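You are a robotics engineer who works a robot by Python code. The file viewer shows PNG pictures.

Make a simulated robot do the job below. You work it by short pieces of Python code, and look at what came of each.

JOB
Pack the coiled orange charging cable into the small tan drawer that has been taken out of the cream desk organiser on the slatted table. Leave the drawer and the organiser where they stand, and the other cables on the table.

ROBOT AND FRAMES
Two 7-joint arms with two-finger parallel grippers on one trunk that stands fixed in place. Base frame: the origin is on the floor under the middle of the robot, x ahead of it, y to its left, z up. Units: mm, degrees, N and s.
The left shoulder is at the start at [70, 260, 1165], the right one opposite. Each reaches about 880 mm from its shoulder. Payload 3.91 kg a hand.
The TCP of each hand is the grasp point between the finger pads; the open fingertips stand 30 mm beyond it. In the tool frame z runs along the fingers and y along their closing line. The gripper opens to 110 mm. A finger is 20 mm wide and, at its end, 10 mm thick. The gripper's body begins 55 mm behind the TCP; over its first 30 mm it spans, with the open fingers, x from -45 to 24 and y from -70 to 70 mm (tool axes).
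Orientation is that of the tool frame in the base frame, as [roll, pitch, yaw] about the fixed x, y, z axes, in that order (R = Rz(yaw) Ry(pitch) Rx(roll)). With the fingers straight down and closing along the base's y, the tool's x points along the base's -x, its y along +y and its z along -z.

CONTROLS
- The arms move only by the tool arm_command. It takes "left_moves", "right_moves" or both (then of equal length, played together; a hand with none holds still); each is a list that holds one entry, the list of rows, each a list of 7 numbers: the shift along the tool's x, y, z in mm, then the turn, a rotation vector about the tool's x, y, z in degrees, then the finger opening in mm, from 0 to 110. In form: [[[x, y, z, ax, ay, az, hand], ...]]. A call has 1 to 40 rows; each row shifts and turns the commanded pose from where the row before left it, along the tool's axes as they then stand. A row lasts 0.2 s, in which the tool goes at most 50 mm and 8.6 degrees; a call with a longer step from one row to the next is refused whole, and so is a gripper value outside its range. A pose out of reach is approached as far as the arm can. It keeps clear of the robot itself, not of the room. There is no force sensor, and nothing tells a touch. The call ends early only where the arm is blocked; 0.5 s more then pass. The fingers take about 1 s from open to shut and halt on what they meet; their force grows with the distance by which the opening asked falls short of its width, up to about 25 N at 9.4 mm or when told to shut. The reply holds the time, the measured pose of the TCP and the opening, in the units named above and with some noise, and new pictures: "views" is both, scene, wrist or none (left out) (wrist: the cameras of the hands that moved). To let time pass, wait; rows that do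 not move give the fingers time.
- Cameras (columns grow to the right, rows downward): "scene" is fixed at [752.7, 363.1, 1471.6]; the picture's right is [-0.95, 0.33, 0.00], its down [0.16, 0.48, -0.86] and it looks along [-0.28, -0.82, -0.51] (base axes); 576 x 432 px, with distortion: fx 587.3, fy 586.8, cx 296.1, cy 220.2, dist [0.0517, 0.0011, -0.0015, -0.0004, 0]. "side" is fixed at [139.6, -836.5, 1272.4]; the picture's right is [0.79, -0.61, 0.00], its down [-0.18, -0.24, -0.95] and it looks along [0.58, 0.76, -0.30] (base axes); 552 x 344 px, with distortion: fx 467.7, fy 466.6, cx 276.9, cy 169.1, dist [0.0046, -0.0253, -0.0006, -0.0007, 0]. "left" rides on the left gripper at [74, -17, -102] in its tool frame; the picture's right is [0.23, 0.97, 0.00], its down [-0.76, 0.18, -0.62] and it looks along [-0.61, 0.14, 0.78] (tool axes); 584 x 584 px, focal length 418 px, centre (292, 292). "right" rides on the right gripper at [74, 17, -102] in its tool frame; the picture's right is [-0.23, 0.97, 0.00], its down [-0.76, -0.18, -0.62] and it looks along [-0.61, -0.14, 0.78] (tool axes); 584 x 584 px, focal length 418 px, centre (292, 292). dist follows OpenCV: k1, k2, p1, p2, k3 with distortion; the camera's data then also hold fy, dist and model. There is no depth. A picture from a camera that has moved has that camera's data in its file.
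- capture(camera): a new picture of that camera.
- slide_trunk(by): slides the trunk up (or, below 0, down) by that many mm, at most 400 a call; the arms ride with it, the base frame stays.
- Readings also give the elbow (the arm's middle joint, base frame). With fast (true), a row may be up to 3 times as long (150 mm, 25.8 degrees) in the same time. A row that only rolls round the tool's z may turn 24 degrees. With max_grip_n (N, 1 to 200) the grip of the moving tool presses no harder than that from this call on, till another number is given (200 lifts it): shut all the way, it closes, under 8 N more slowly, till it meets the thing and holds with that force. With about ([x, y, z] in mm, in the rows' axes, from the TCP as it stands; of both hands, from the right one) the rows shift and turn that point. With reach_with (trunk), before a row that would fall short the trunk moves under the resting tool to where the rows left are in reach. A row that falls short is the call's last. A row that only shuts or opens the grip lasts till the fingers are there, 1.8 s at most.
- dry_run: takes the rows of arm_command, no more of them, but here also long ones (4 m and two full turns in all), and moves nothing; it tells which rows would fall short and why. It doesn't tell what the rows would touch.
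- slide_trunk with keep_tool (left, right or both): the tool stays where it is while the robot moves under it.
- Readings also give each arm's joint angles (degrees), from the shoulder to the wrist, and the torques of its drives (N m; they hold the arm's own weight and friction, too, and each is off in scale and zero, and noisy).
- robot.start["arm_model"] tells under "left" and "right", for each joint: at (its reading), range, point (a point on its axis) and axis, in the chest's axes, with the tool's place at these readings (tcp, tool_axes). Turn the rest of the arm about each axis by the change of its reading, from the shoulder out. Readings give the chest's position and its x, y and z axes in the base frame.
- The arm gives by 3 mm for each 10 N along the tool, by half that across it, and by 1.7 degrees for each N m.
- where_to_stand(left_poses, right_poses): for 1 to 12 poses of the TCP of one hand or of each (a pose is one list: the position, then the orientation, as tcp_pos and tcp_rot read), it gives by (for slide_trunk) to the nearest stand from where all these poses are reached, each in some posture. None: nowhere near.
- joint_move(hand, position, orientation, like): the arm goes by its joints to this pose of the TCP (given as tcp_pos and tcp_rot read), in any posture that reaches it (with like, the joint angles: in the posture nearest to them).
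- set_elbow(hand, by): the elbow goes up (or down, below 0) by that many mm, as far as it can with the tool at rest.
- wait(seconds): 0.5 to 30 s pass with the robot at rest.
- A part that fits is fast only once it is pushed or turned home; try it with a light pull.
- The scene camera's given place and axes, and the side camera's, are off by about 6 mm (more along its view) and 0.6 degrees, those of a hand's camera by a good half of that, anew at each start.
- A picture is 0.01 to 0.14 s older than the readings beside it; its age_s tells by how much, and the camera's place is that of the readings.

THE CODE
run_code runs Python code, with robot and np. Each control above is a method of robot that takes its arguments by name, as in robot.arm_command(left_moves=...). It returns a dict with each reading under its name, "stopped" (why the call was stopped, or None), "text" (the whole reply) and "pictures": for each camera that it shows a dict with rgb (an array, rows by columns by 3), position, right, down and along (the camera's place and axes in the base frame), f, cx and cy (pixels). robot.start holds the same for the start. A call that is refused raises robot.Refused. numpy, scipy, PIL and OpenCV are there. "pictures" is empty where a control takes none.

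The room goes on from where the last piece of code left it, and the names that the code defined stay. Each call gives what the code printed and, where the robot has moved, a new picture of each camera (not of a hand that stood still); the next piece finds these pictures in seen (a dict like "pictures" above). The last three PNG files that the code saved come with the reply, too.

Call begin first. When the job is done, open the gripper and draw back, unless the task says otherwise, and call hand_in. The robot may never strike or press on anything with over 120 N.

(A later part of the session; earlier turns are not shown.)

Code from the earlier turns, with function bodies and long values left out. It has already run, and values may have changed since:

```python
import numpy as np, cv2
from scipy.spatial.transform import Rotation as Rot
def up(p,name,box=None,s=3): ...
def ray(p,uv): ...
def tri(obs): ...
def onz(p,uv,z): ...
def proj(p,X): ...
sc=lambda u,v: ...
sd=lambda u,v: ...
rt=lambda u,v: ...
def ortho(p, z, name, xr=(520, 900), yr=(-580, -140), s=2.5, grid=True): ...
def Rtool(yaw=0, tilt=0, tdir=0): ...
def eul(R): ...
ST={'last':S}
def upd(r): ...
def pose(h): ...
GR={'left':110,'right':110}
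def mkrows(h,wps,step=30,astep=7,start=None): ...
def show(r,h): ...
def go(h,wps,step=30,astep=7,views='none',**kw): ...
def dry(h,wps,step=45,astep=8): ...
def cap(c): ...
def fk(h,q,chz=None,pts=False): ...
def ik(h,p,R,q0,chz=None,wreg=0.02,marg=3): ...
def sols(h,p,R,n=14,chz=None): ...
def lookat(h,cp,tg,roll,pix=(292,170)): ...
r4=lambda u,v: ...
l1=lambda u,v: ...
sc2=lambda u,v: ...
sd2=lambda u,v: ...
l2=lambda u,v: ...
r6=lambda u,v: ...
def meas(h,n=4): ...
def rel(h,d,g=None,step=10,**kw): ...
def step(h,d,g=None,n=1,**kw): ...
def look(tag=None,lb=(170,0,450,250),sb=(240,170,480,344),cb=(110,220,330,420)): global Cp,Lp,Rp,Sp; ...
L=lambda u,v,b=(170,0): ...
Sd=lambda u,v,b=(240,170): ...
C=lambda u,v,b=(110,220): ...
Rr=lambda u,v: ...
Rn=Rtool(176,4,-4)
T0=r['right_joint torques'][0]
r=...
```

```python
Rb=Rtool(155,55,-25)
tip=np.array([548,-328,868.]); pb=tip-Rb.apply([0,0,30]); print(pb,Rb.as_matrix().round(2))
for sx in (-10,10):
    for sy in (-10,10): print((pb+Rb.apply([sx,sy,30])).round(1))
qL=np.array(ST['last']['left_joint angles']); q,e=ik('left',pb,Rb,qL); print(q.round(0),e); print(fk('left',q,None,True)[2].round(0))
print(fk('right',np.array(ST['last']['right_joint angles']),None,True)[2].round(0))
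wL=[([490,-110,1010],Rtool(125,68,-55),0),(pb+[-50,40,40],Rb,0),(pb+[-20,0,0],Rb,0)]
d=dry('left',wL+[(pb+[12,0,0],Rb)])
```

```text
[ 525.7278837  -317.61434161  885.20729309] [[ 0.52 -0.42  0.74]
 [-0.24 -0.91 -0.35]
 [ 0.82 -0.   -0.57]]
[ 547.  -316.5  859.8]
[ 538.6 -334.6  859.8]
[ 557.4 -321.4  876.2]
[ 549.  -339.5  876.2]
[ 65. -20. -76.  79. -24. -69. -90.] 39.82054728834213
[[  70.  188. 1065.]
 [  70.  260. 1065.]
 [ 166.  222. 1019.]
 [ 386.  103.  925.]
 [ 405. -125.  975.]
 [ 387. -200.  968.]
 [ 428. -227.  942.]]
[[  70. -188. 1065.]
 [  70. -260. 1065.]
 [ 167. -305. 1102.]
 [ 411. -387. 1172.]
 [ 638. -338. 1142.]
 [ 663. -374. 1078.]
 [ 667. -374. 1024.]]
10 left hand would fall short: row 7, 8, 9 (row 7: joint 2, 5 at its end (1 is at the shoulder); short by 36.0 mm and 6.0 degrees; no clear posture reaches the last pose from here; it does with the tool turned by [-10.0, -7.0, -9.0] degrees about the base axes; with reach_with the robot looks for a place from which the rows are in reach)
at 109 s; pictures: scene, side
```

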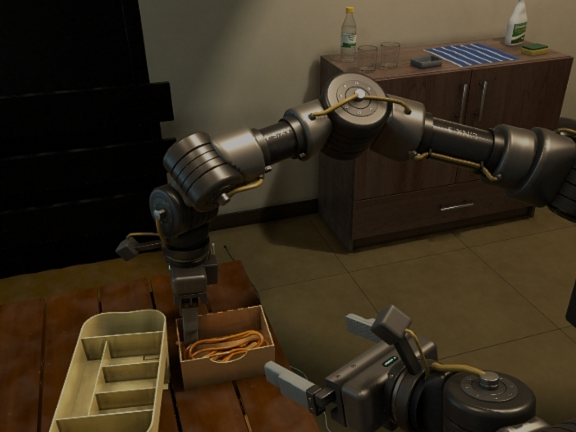

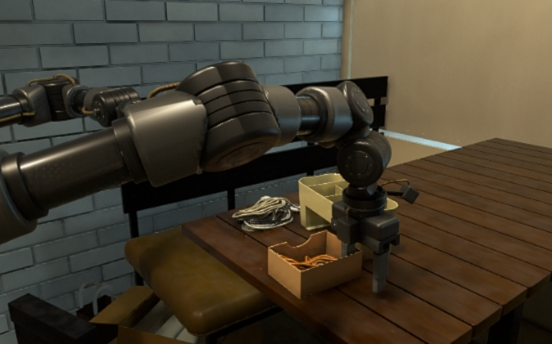

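```python
for hd in (-45,-55,-65):
    for t in (42,50):
        Rb=Rtool(180+hd,t,hd); tip=np.array([551,-322,868.]); pb=tip-Rb.apply([0,0,30])
        q,e=ik('left',pb,Rb,qL)
        body=np.array([pb+Rb.apply([sx,70,-55]) for sx in (-24,24)]+[pb+Rb.apply([sx,-70,-55]) for sx in (-24,24)])
        print(hd,t,q.round(0),round(e,1),'body',body[np.argsort(-body[:,0])[:2]].round(0).tolist(),'cam',(pb+Rb.apply([74,-17,-102])).round(0),'up',(pb+Rb.apply([11,-17,5])).round(0),'tip',(pb+Rb.apply([10,-10,30])).round(0))
```

```text
-45 42 [ 88. -20. -84.  69. -53. -29. -61.] 27.6 body [[573.0, -245.0, 947.0], [548.0, -220.0, 915.0]] cam [ 539. -286. 1016.] up [ 557. -304.  894.] tip [ 563. -320.  875.]
-45 50 [ 83. -20. -82.  71. -49. -40. -67.] 12.5 body [[565.0, -237.0, 941.0], [544.0, -216.0, 904.0]] cam [ 525. -272. 1010.] up [ 554. -301.  892.] tip [ 563. -319.  876.]
-55 42 [ 90. -20. -86.  66. -51. -20. -69.] 16.8 body [[586.0, -250.0, 947.0], [565.0, -221.0, 915.0]] cam [ 546. -285. 1016.] up [ 560. -305.  894.] tip [ 563. -322.  875.]
-55 50 [ 90. -20. -91.  68. -45. -25. -67.] 0.0 body [[580.0, -241.0, 941.0], [562.0, -216.0, 904.0]] cam [ 534. -268. 1010.] up [ 558. -302.  892.] tip [ 563. -322.  876.]
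-65 42 [ 92. -20. -89.  62. -48. -10. -77.] 10.1 body [[598.0, -257.0, 947.0], [583.0, -225.0, 915.0]] cam [ 552. -285. 1016.] up [ 563. -307.  894.] tip [ 563. -325.  875.]
-65 50 [ 94. -18. -97.  68. -37. -12. -71.] 0.0 body [[593.0, -247.0, 941.0], [580.0, -219.0, 904.0]] cam [ 544. -266. 1010.] up [ 561. -304.  892.] tip [ 563. -324.  876.]
at 109 s; pictures: none, as the robot has not moved
```

```python
Rb=Rtool(118,50,-62); tip=np.array([551,-320,869.]); pb=tip-Rb.apply([0,0,30]); print(pb)
wL=[([505,-170,1000],Rtool(115,60,-65),0),(pb+[-40,10,45],Rb,0),(pb+[-14,0,0],Rb,0)]
d=dry('left',wL+[(pb+[8,0,0],Rb)])
if 'every row' in d['text']:
    upd(robot.arm_command(left_moves=[[[0,0,0,0,0,0,0]]],views='none')); GR['left']=0
    go('left',wL[:2],step=15,astep=4)
    go('left',wL[2:],step=6)
    look('b1',lb=(100,60,484,400)); up(Lp,'a.png',(100,0,484,400),3)
```

```text
[ 540.21091754 -299.70868709  888.28362829]
10 every row is in reach
left t 114.9 stop None [498.2, -291.6, 935.6] [179.8, -50.1, -61.8] w 0.0 J [102.0, -16.6, -95.7, 80.5, -42.0, -16.9, -56.1] elb [416.1, 125.9, 1138.7]
left t 117.4 stop None [525.7, -299.7, 887.2] [-179.8, -49.8, -62.4] w 0.0 J [96.6, -18.5, -100.4, 72.7, -36.4, -15.3, -62.9] elb [419.2, 111.1, 1101.2]
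at 118 s; pictures: scene, left, side, b.png, c.png, a.png
```

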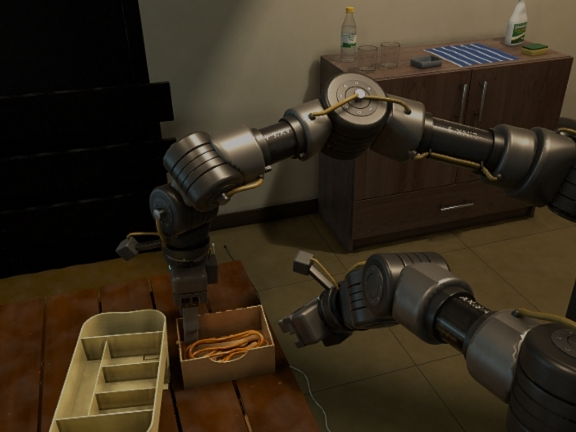

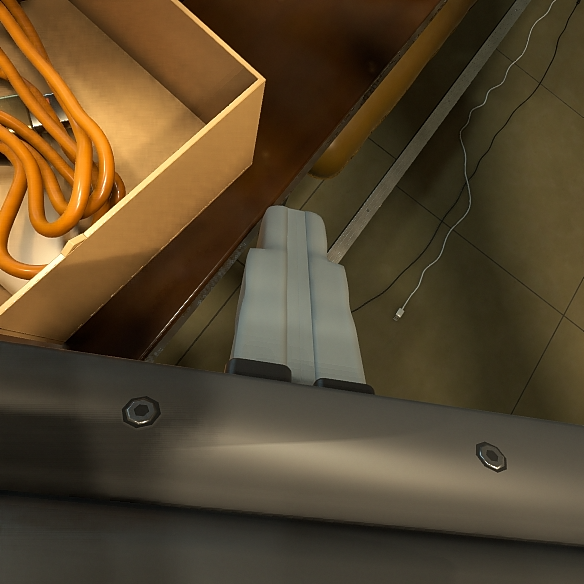

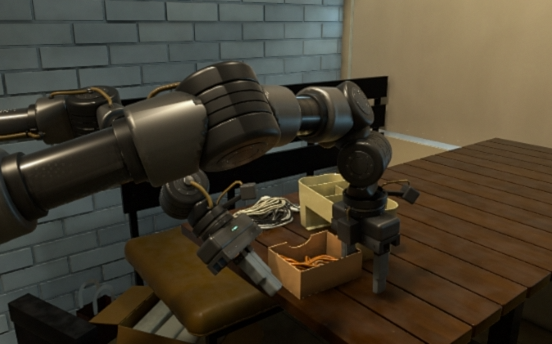

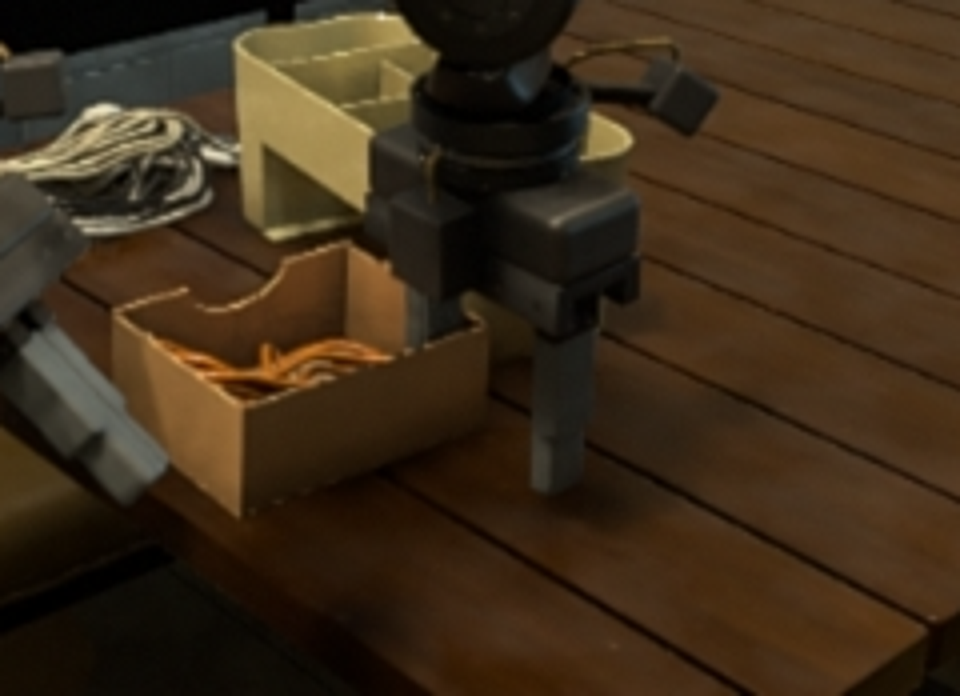

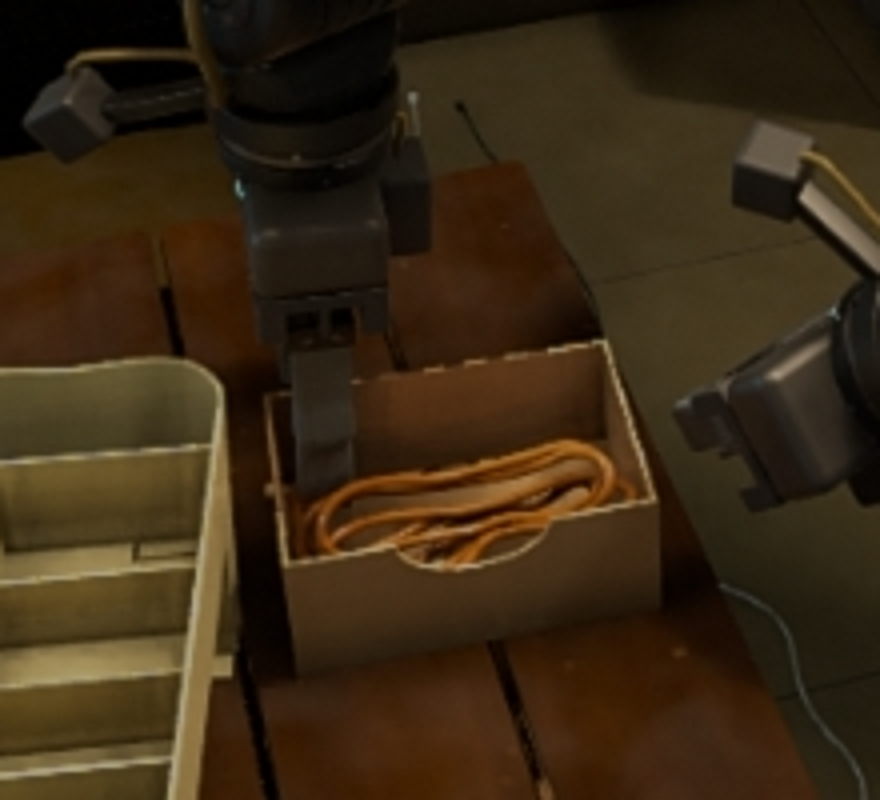

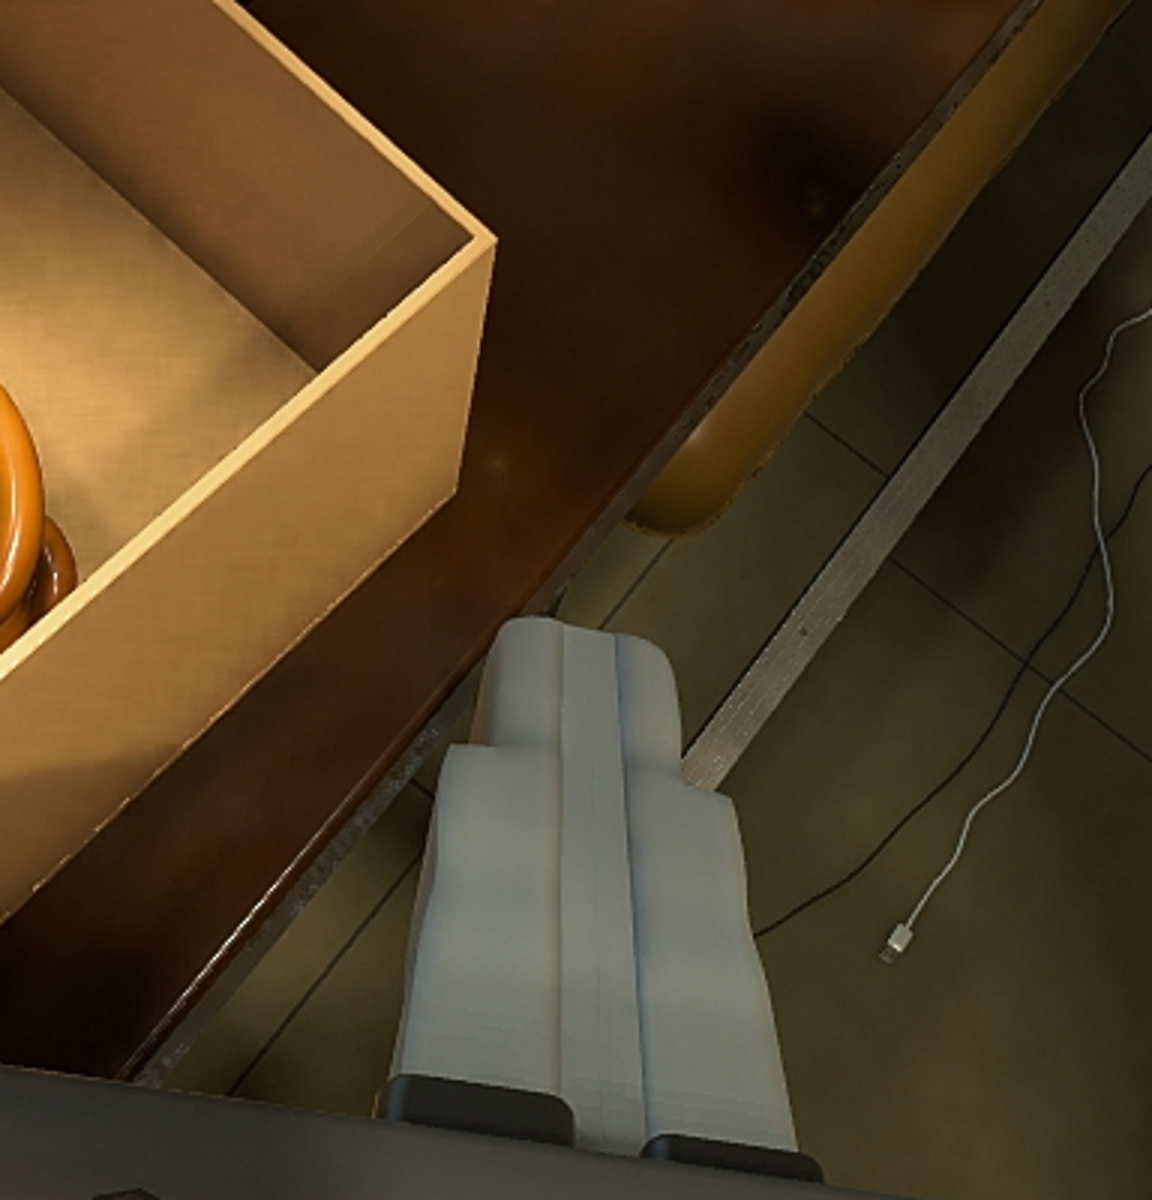

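```python
a=onz(Lp,(100+496/3,241/3),902); b_=onz(Lp,(100+456/3,492/3),850); c=onz(Lp,(100+0/3,920/3),850); print(a,b_,c)
p,R=pose('left'); tc=p+R.apply([10,-10,30]); print('tip corner',tc.round(1))
xw=np.interp(tc[1],[b_[1],c[1]],[b_[0],c[0]]); gap=xw-tc[0]; print('gap',gap)
step('left',[min(gap,22)-0.5,0,-3],n=6)
look('b2'); up(Lp,'a.png',(100,0,484,400),3)
```

```text
[ 566.5 -338.3  902. ] [ 566.9 -339.1  850. ] [ 574.1 -258.7  850. ]
tip corner [ 548.2 -321.   875.5]
gap 20.270336230124713
None [544.6, -299.6, 883.9] [-179.5, -49.8, -62.3] w 0.0 T [14.94, 1.46, 11.22, -1.7, 1.52, -0.3, 0.02]
at 119 s; pictures: scene, left, side, b.png, c.png, a.png
```

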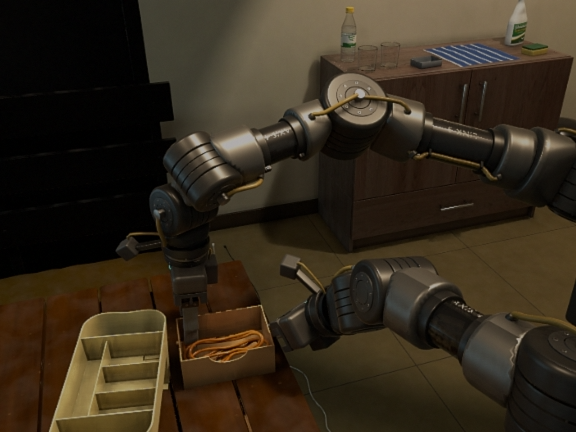

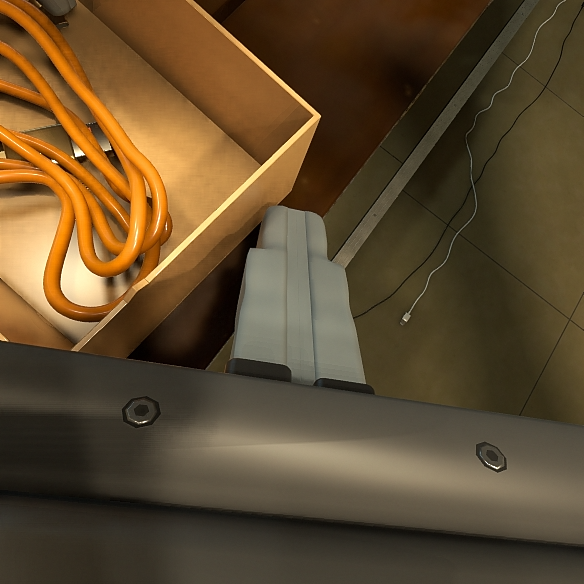

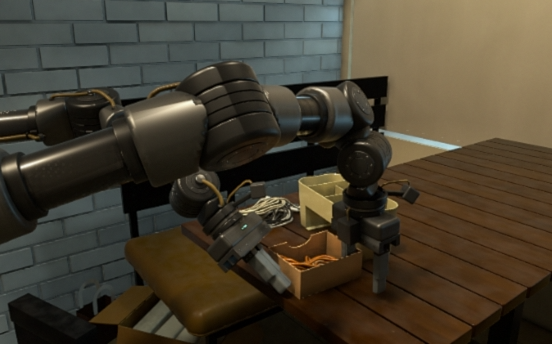

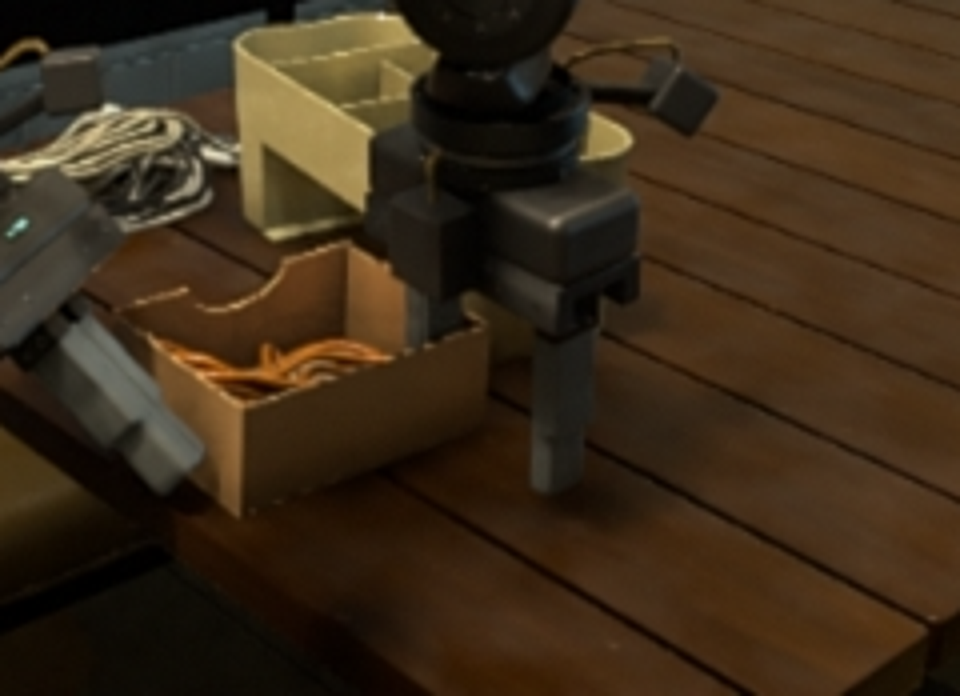

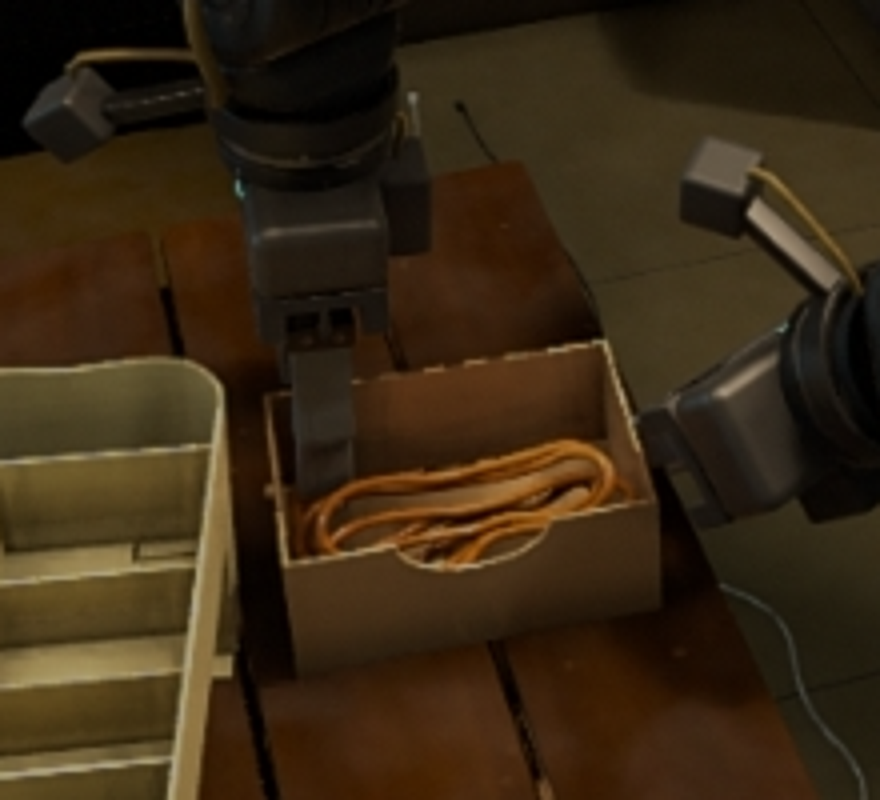

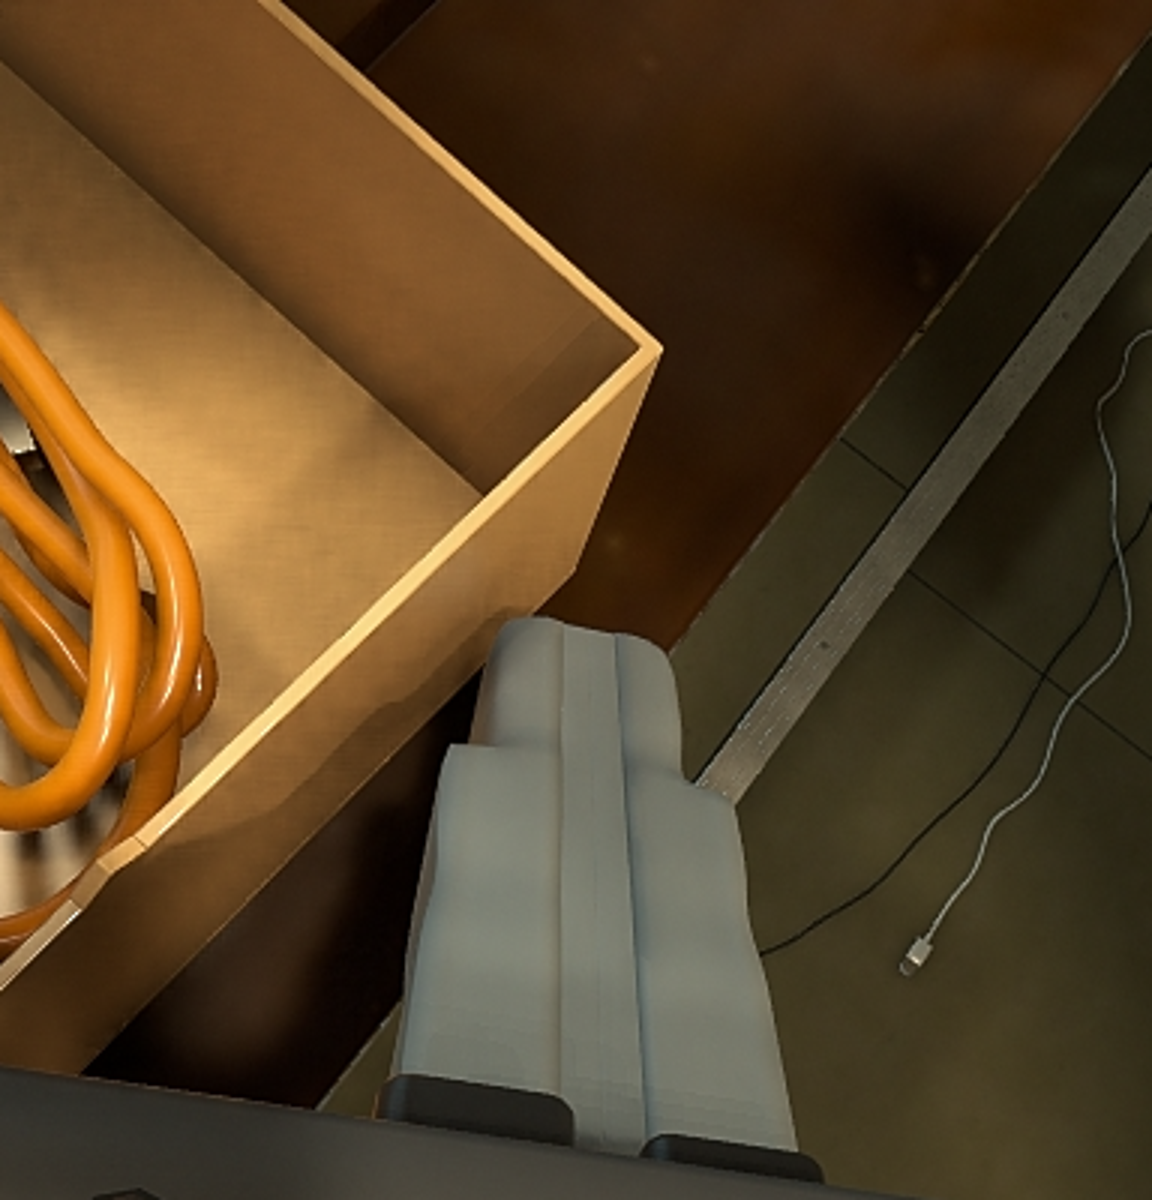

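```python
step('left',[3.5,0,0],n=3)
step('right',[-7,0.7,0],n=5)
look('b3'); up(Lp,'a.png',(0,0,384,400),3); up(Rp,'b.png',(80,40,400,360),3)
```

```text
None [547.5, -300.1, 883.5] [-179.8, -49.8, -62.3] w 0.0 T [16.32, 2.04, 10.6, -2.86, 1.6, -0.61, -0.03]
None [669.3, -373.4, 888.6] [-179.9, -4.0, -3.9] w 60.2 T [24.18, -2.55, 5.35, -4.04, 0.14, -0.27, 0.0]
at 121 s; pictures: scene, right, left, side, c.png, a.png, b.png
```

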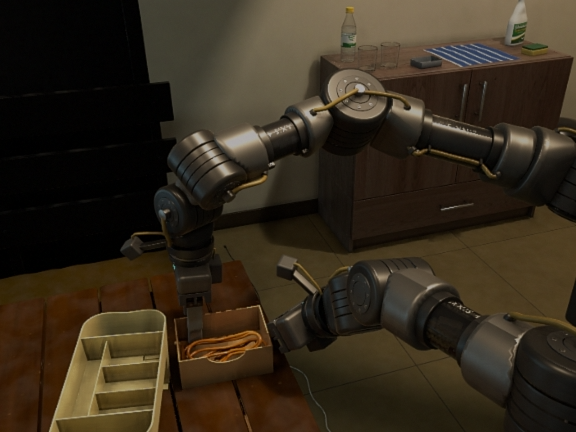

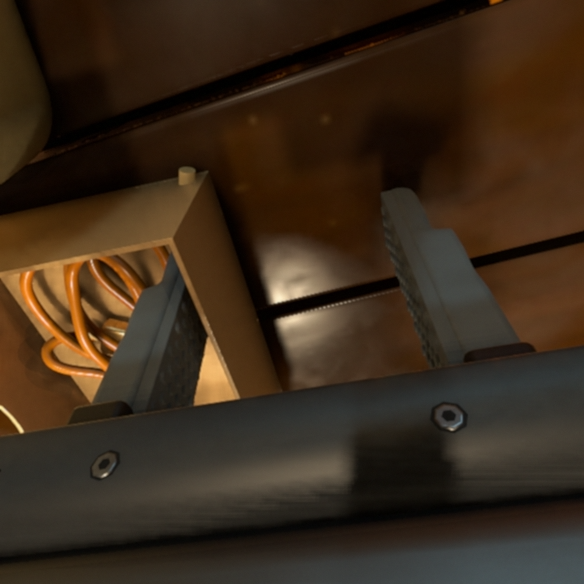

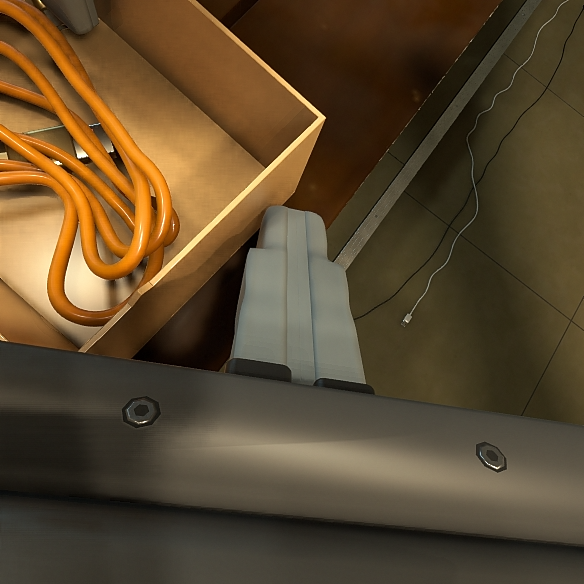

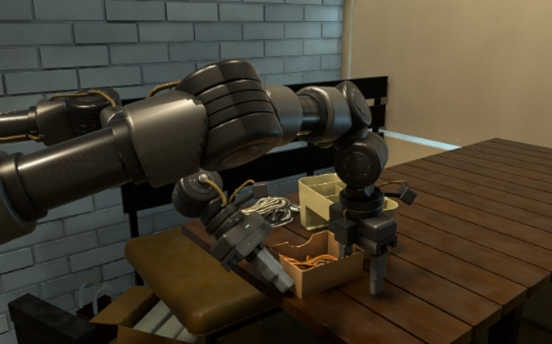

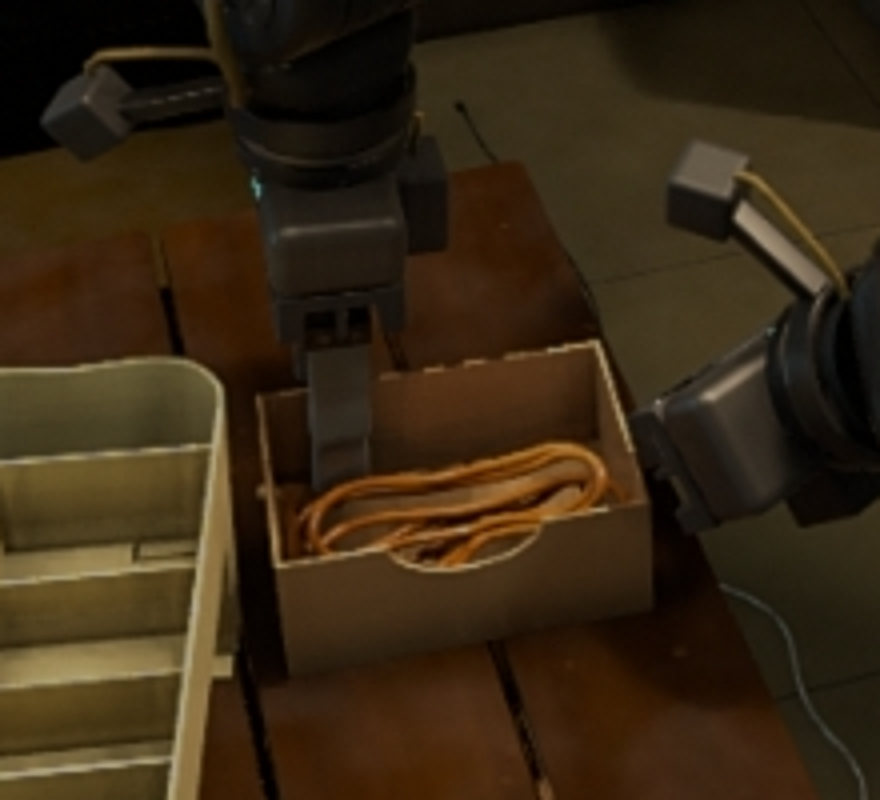

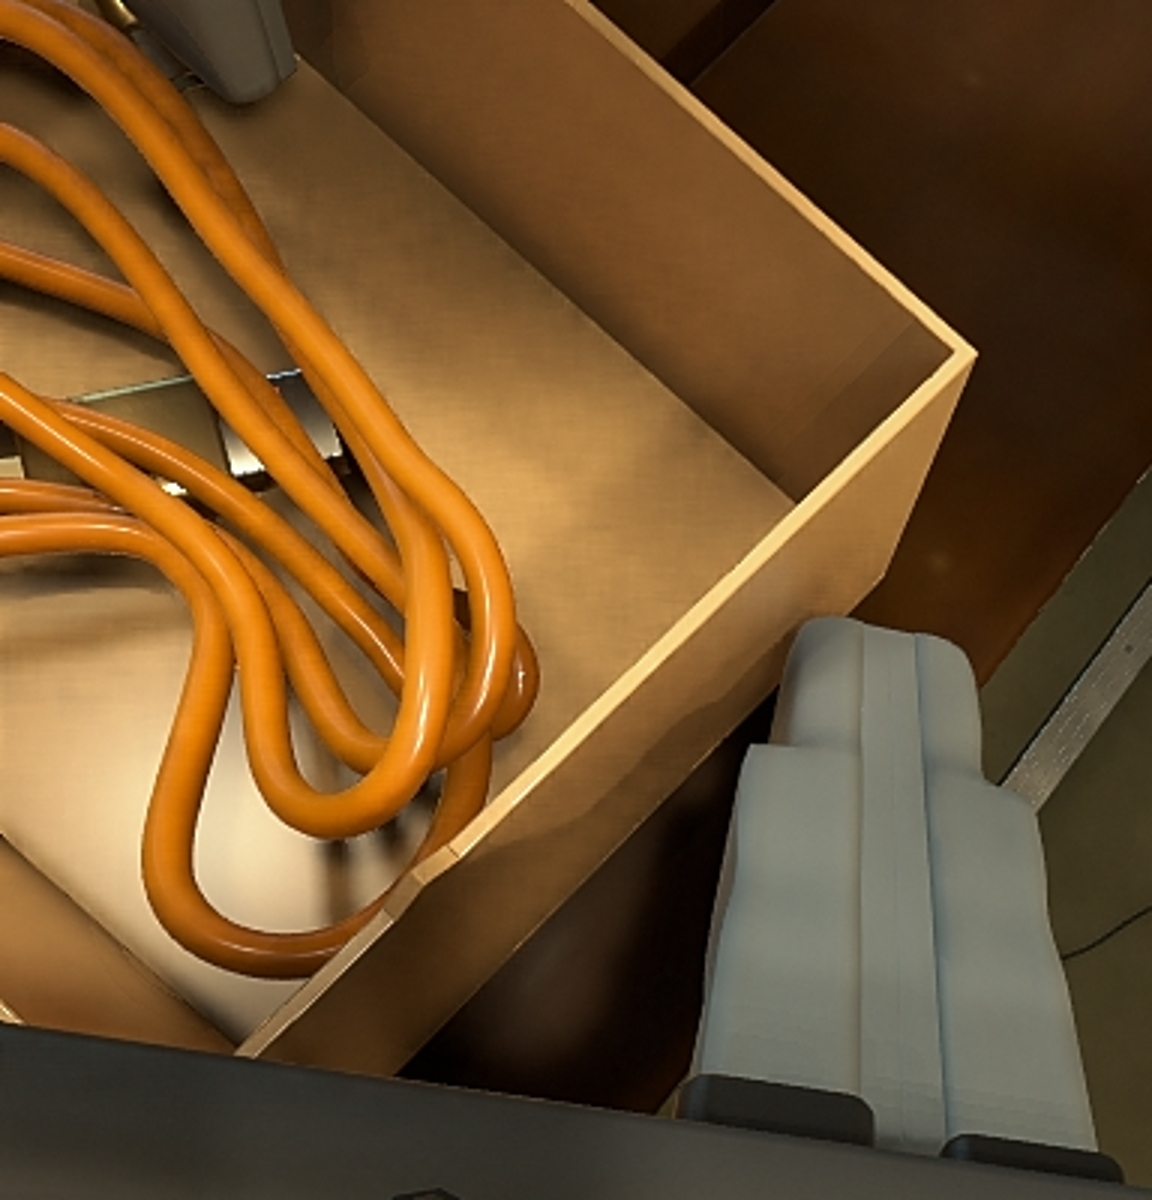

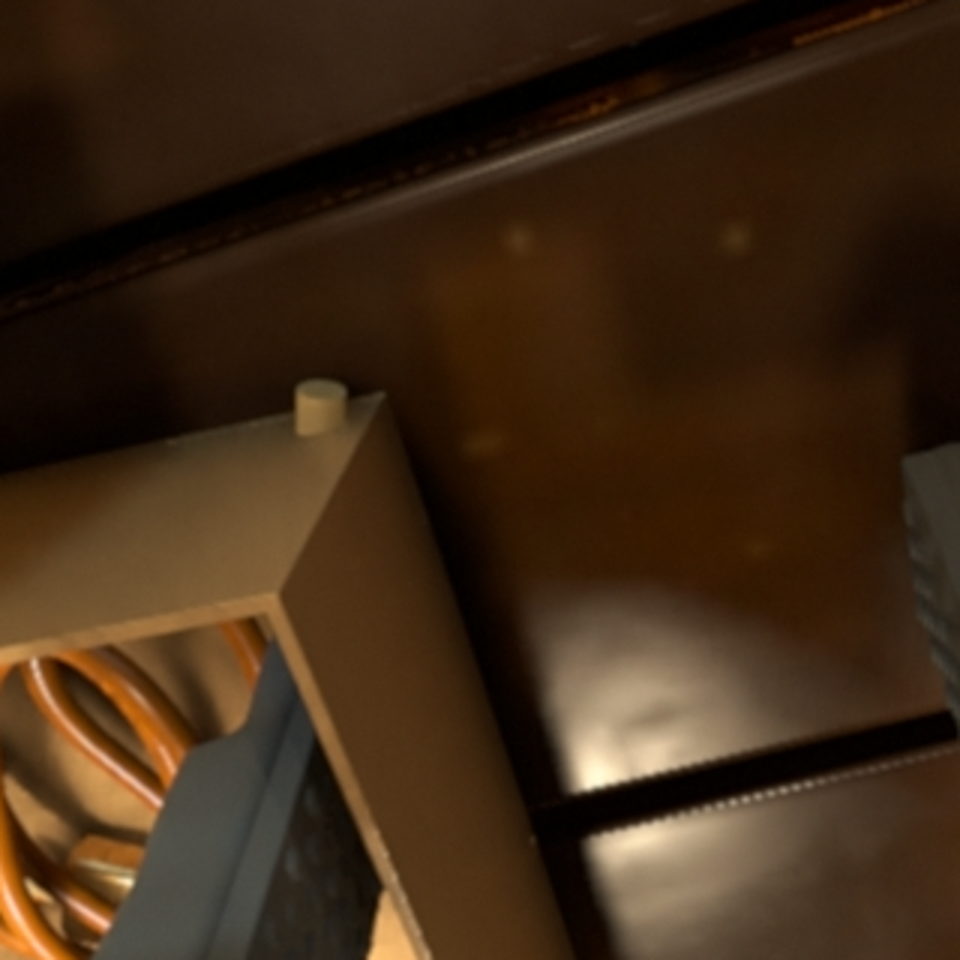

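```python
cn=onz(Rp,(80+275/3,40+597/3),902); print('corner',cn)
step('right',[0,1,12],n=3)
Rn2=Rot.from_euler('z',-4,degrees=True)*Rot.from_euler('x',4,degrees=True)*Rtool(180,1,0)
print(Rn2.as_matrix().round(3))
edge=np.array([cn[0]-15.0,cn[1]+12.0,868]); pt=edge-Rn2.apply([0,-30.25,30]); print(pt)
d=dry('right',[(pt,Rn2),(pt+[0,0,-12],Rn2),(pt+[-15,0,-12],Rn2)])
if 'every row' in d['text']:
    go('right',[(pt,Rn2)],step=4,astep=1.5)
    p,R=pose('right'); print('pad edge',(p+R.apply([0,-30.25,30])).round(1),'other',(p+R.apply([0,40,30])).round(1))
    look('b4'); up(Lp,'a.png',(0,0,200,150),5); up(Rp,'b.png',(80,40,400,360),3)
```

```text
corner [ 697.9 -350.8  902. ]
None [670.5, -373.3, 899.0] [-179.9, -3.9, -3.8] w 60.2 T [24.63, -3.06, 4.97, -4.88, 0.15, -0.14, -0.11]
[[ 0.997 -0.07   0.022]
 [-0.071 -0.995  0.068]
 [ 0.017 -0.07  -0.997]]
[ 680.12675331 -370.95356055  895.81223016]
3 every row is in reach
right t 123.1 stop None [679.4, -373.3, 896.4] [-175.8, -1.2, -4.1] w 60.2 J [109.6, 19.7, -135.3, 43.5, -72.7, 43.3, -62.3] elb [420.3, -366.3, 1167.5]
pad edge [ 682.3 -341.1  868.7] other [ 677.4 -410.9  863.6]
at 123 s; pictures: scene, right, side, c.png, a.png, b.png
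```

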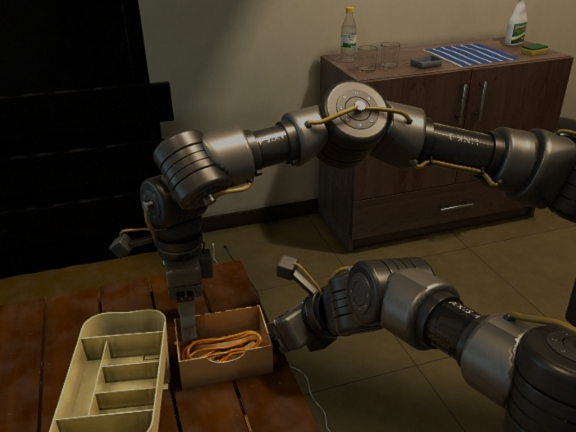

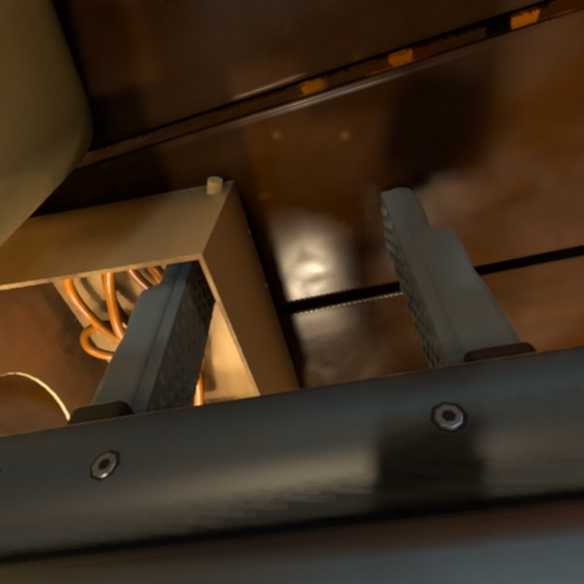

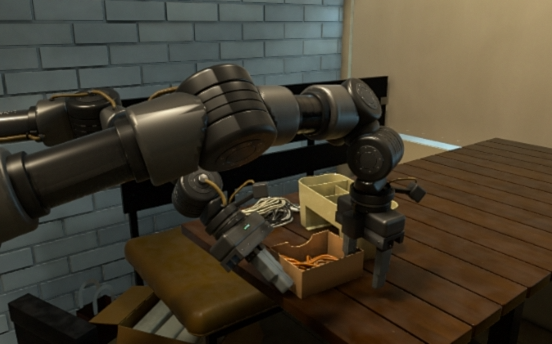

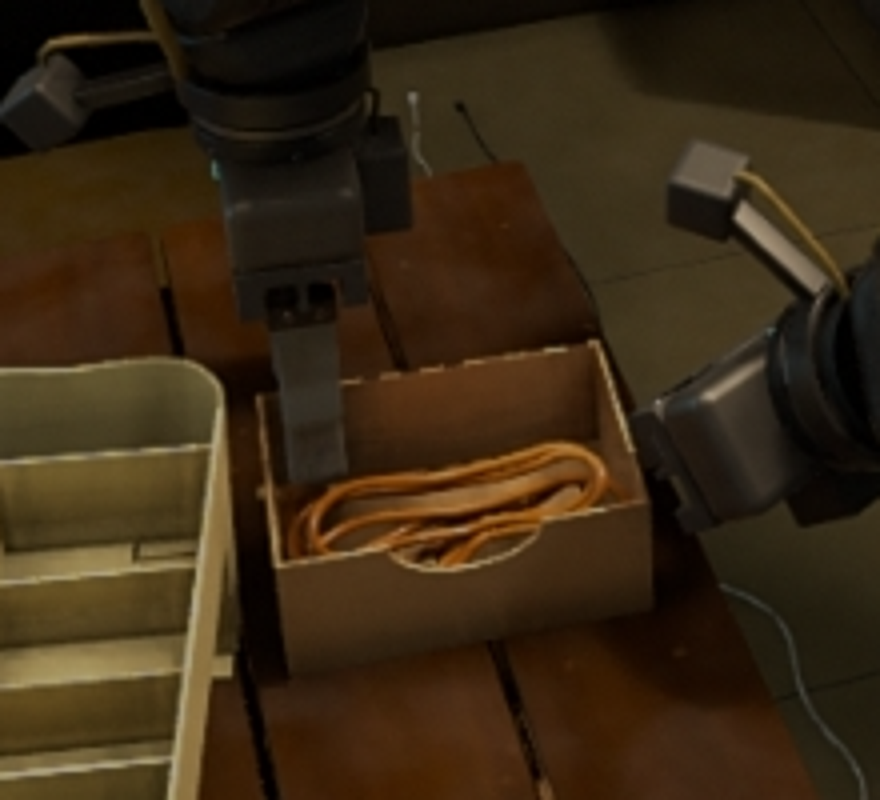

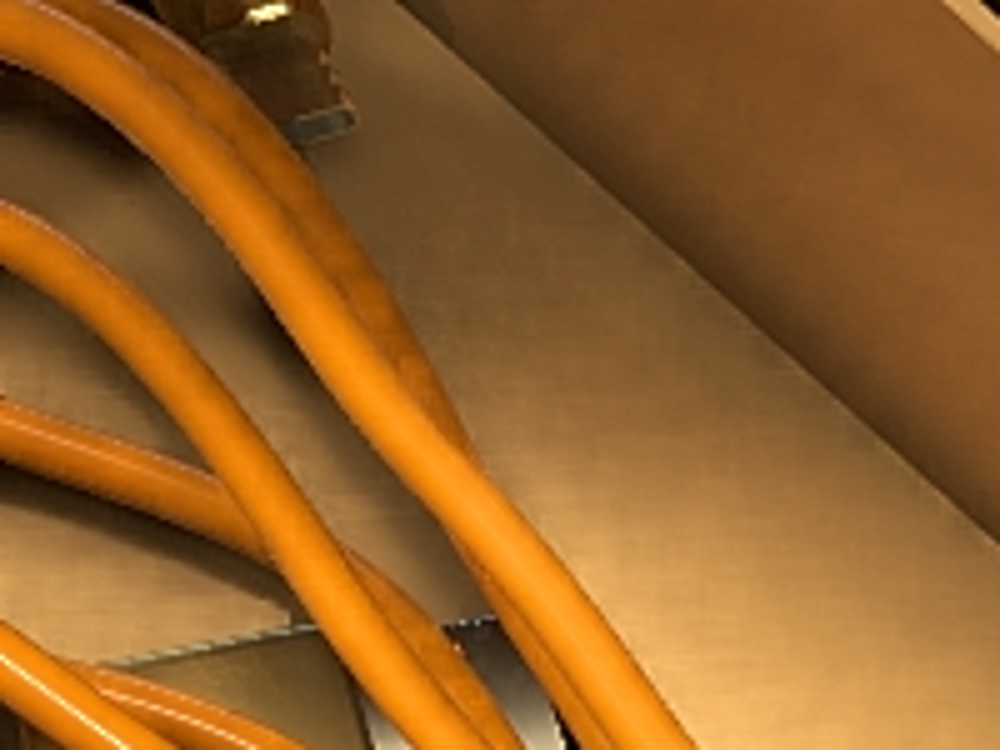

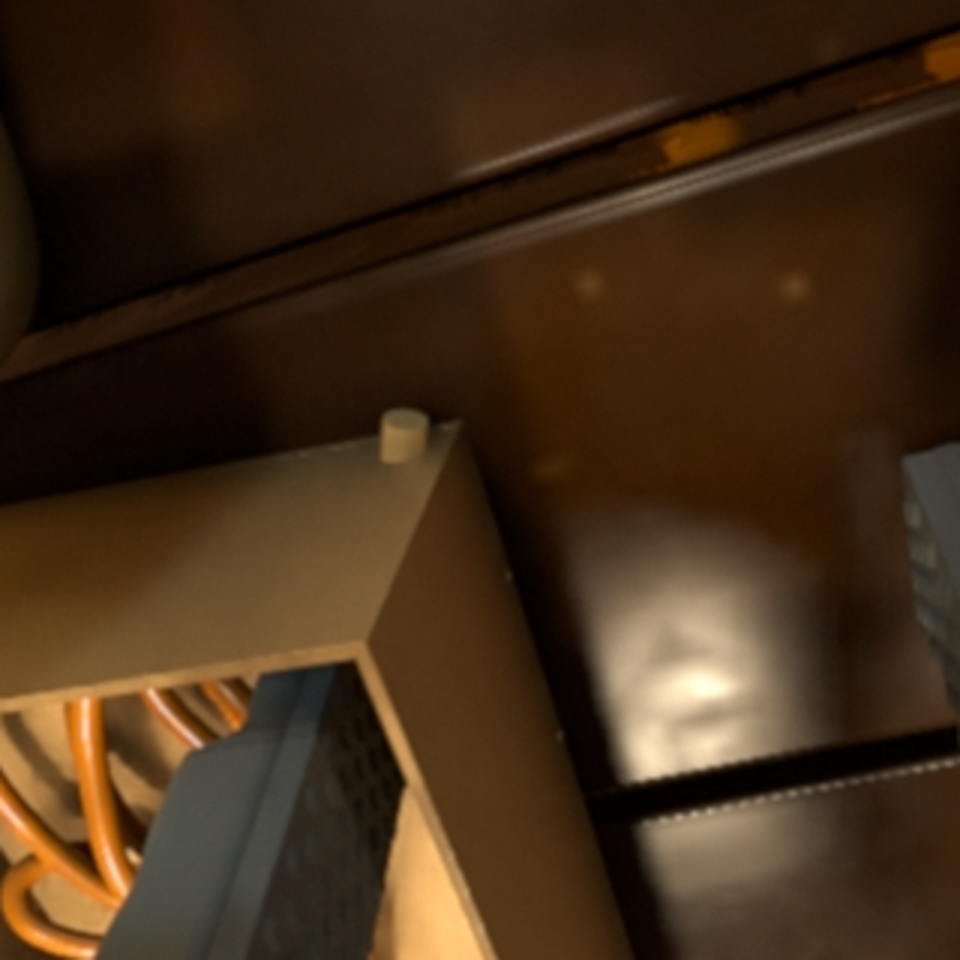

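```python
r=step('right',[0.5,1,-7],n=3); T0=r['right_joint torques'][0]
for i in range(7):
    r=step('right',[0,0,-1.0])
    if r['right_joint torques'][0]<T0-1.8: break
up(cap('left'),'c.png',(0,0,200,150),5)
step('right',[-8,0.6,0],n=6)
Lp=cap('left');Rp=cap('right'); up(Lp,'a.png',(0,0,200,150),5); up(Rp,'b.png',(80,40,400,360),3)
```

```text
None [681.1, -371.1, 889.3] [-175.9, -1.2, -4.0] w 60.2 T [25.0, -2.33, 4.53, -5.2, 0.34, -0.18, -0.05]
None [679.5, -371.3, 888.2] [-176.0, -1.4, -4.2] w 60.2 T [24.84, -2.34, 3.98, -5.05, 0.35, -0.04, -0.08]
None [680.0, -371.2, 886.6] [-176.0, -1.2, -4.0] w 60.2 T [25.68, -2.07, 4.52, -4.6, 0.18, -0.17, 0.0]
None [680.2, -371.2, 886.6] [-176.0, -1.2, -4.0] w 60.2 T [24.39, -1.92, 4.1, -5.2, 0.31, -0.12, -0.07]
None [679.1, -370.6, 886.5] [-175.9, -1.2, -4.1] w 60.2 T [23.27, -1.8, 4.12, -4.37, 0.19, -0.17, -0.02]
None [679.2, -370.6, 886.3] [-175.9, -1.2, -4.1] w 60.1 T [22.03, -2.42, 3.66, -4.26, 0.26, -0.06, -0.13]
None [673.0, -369.6, 886.0] [-175.6, -1.4, -4.0] w 60.9 T [22.77, -2.38, 4.01, -4.09, -0.18, -0.1, -0.08]
at 128 s; pictures: scene, right, side, c.png, a.png, b.png
```

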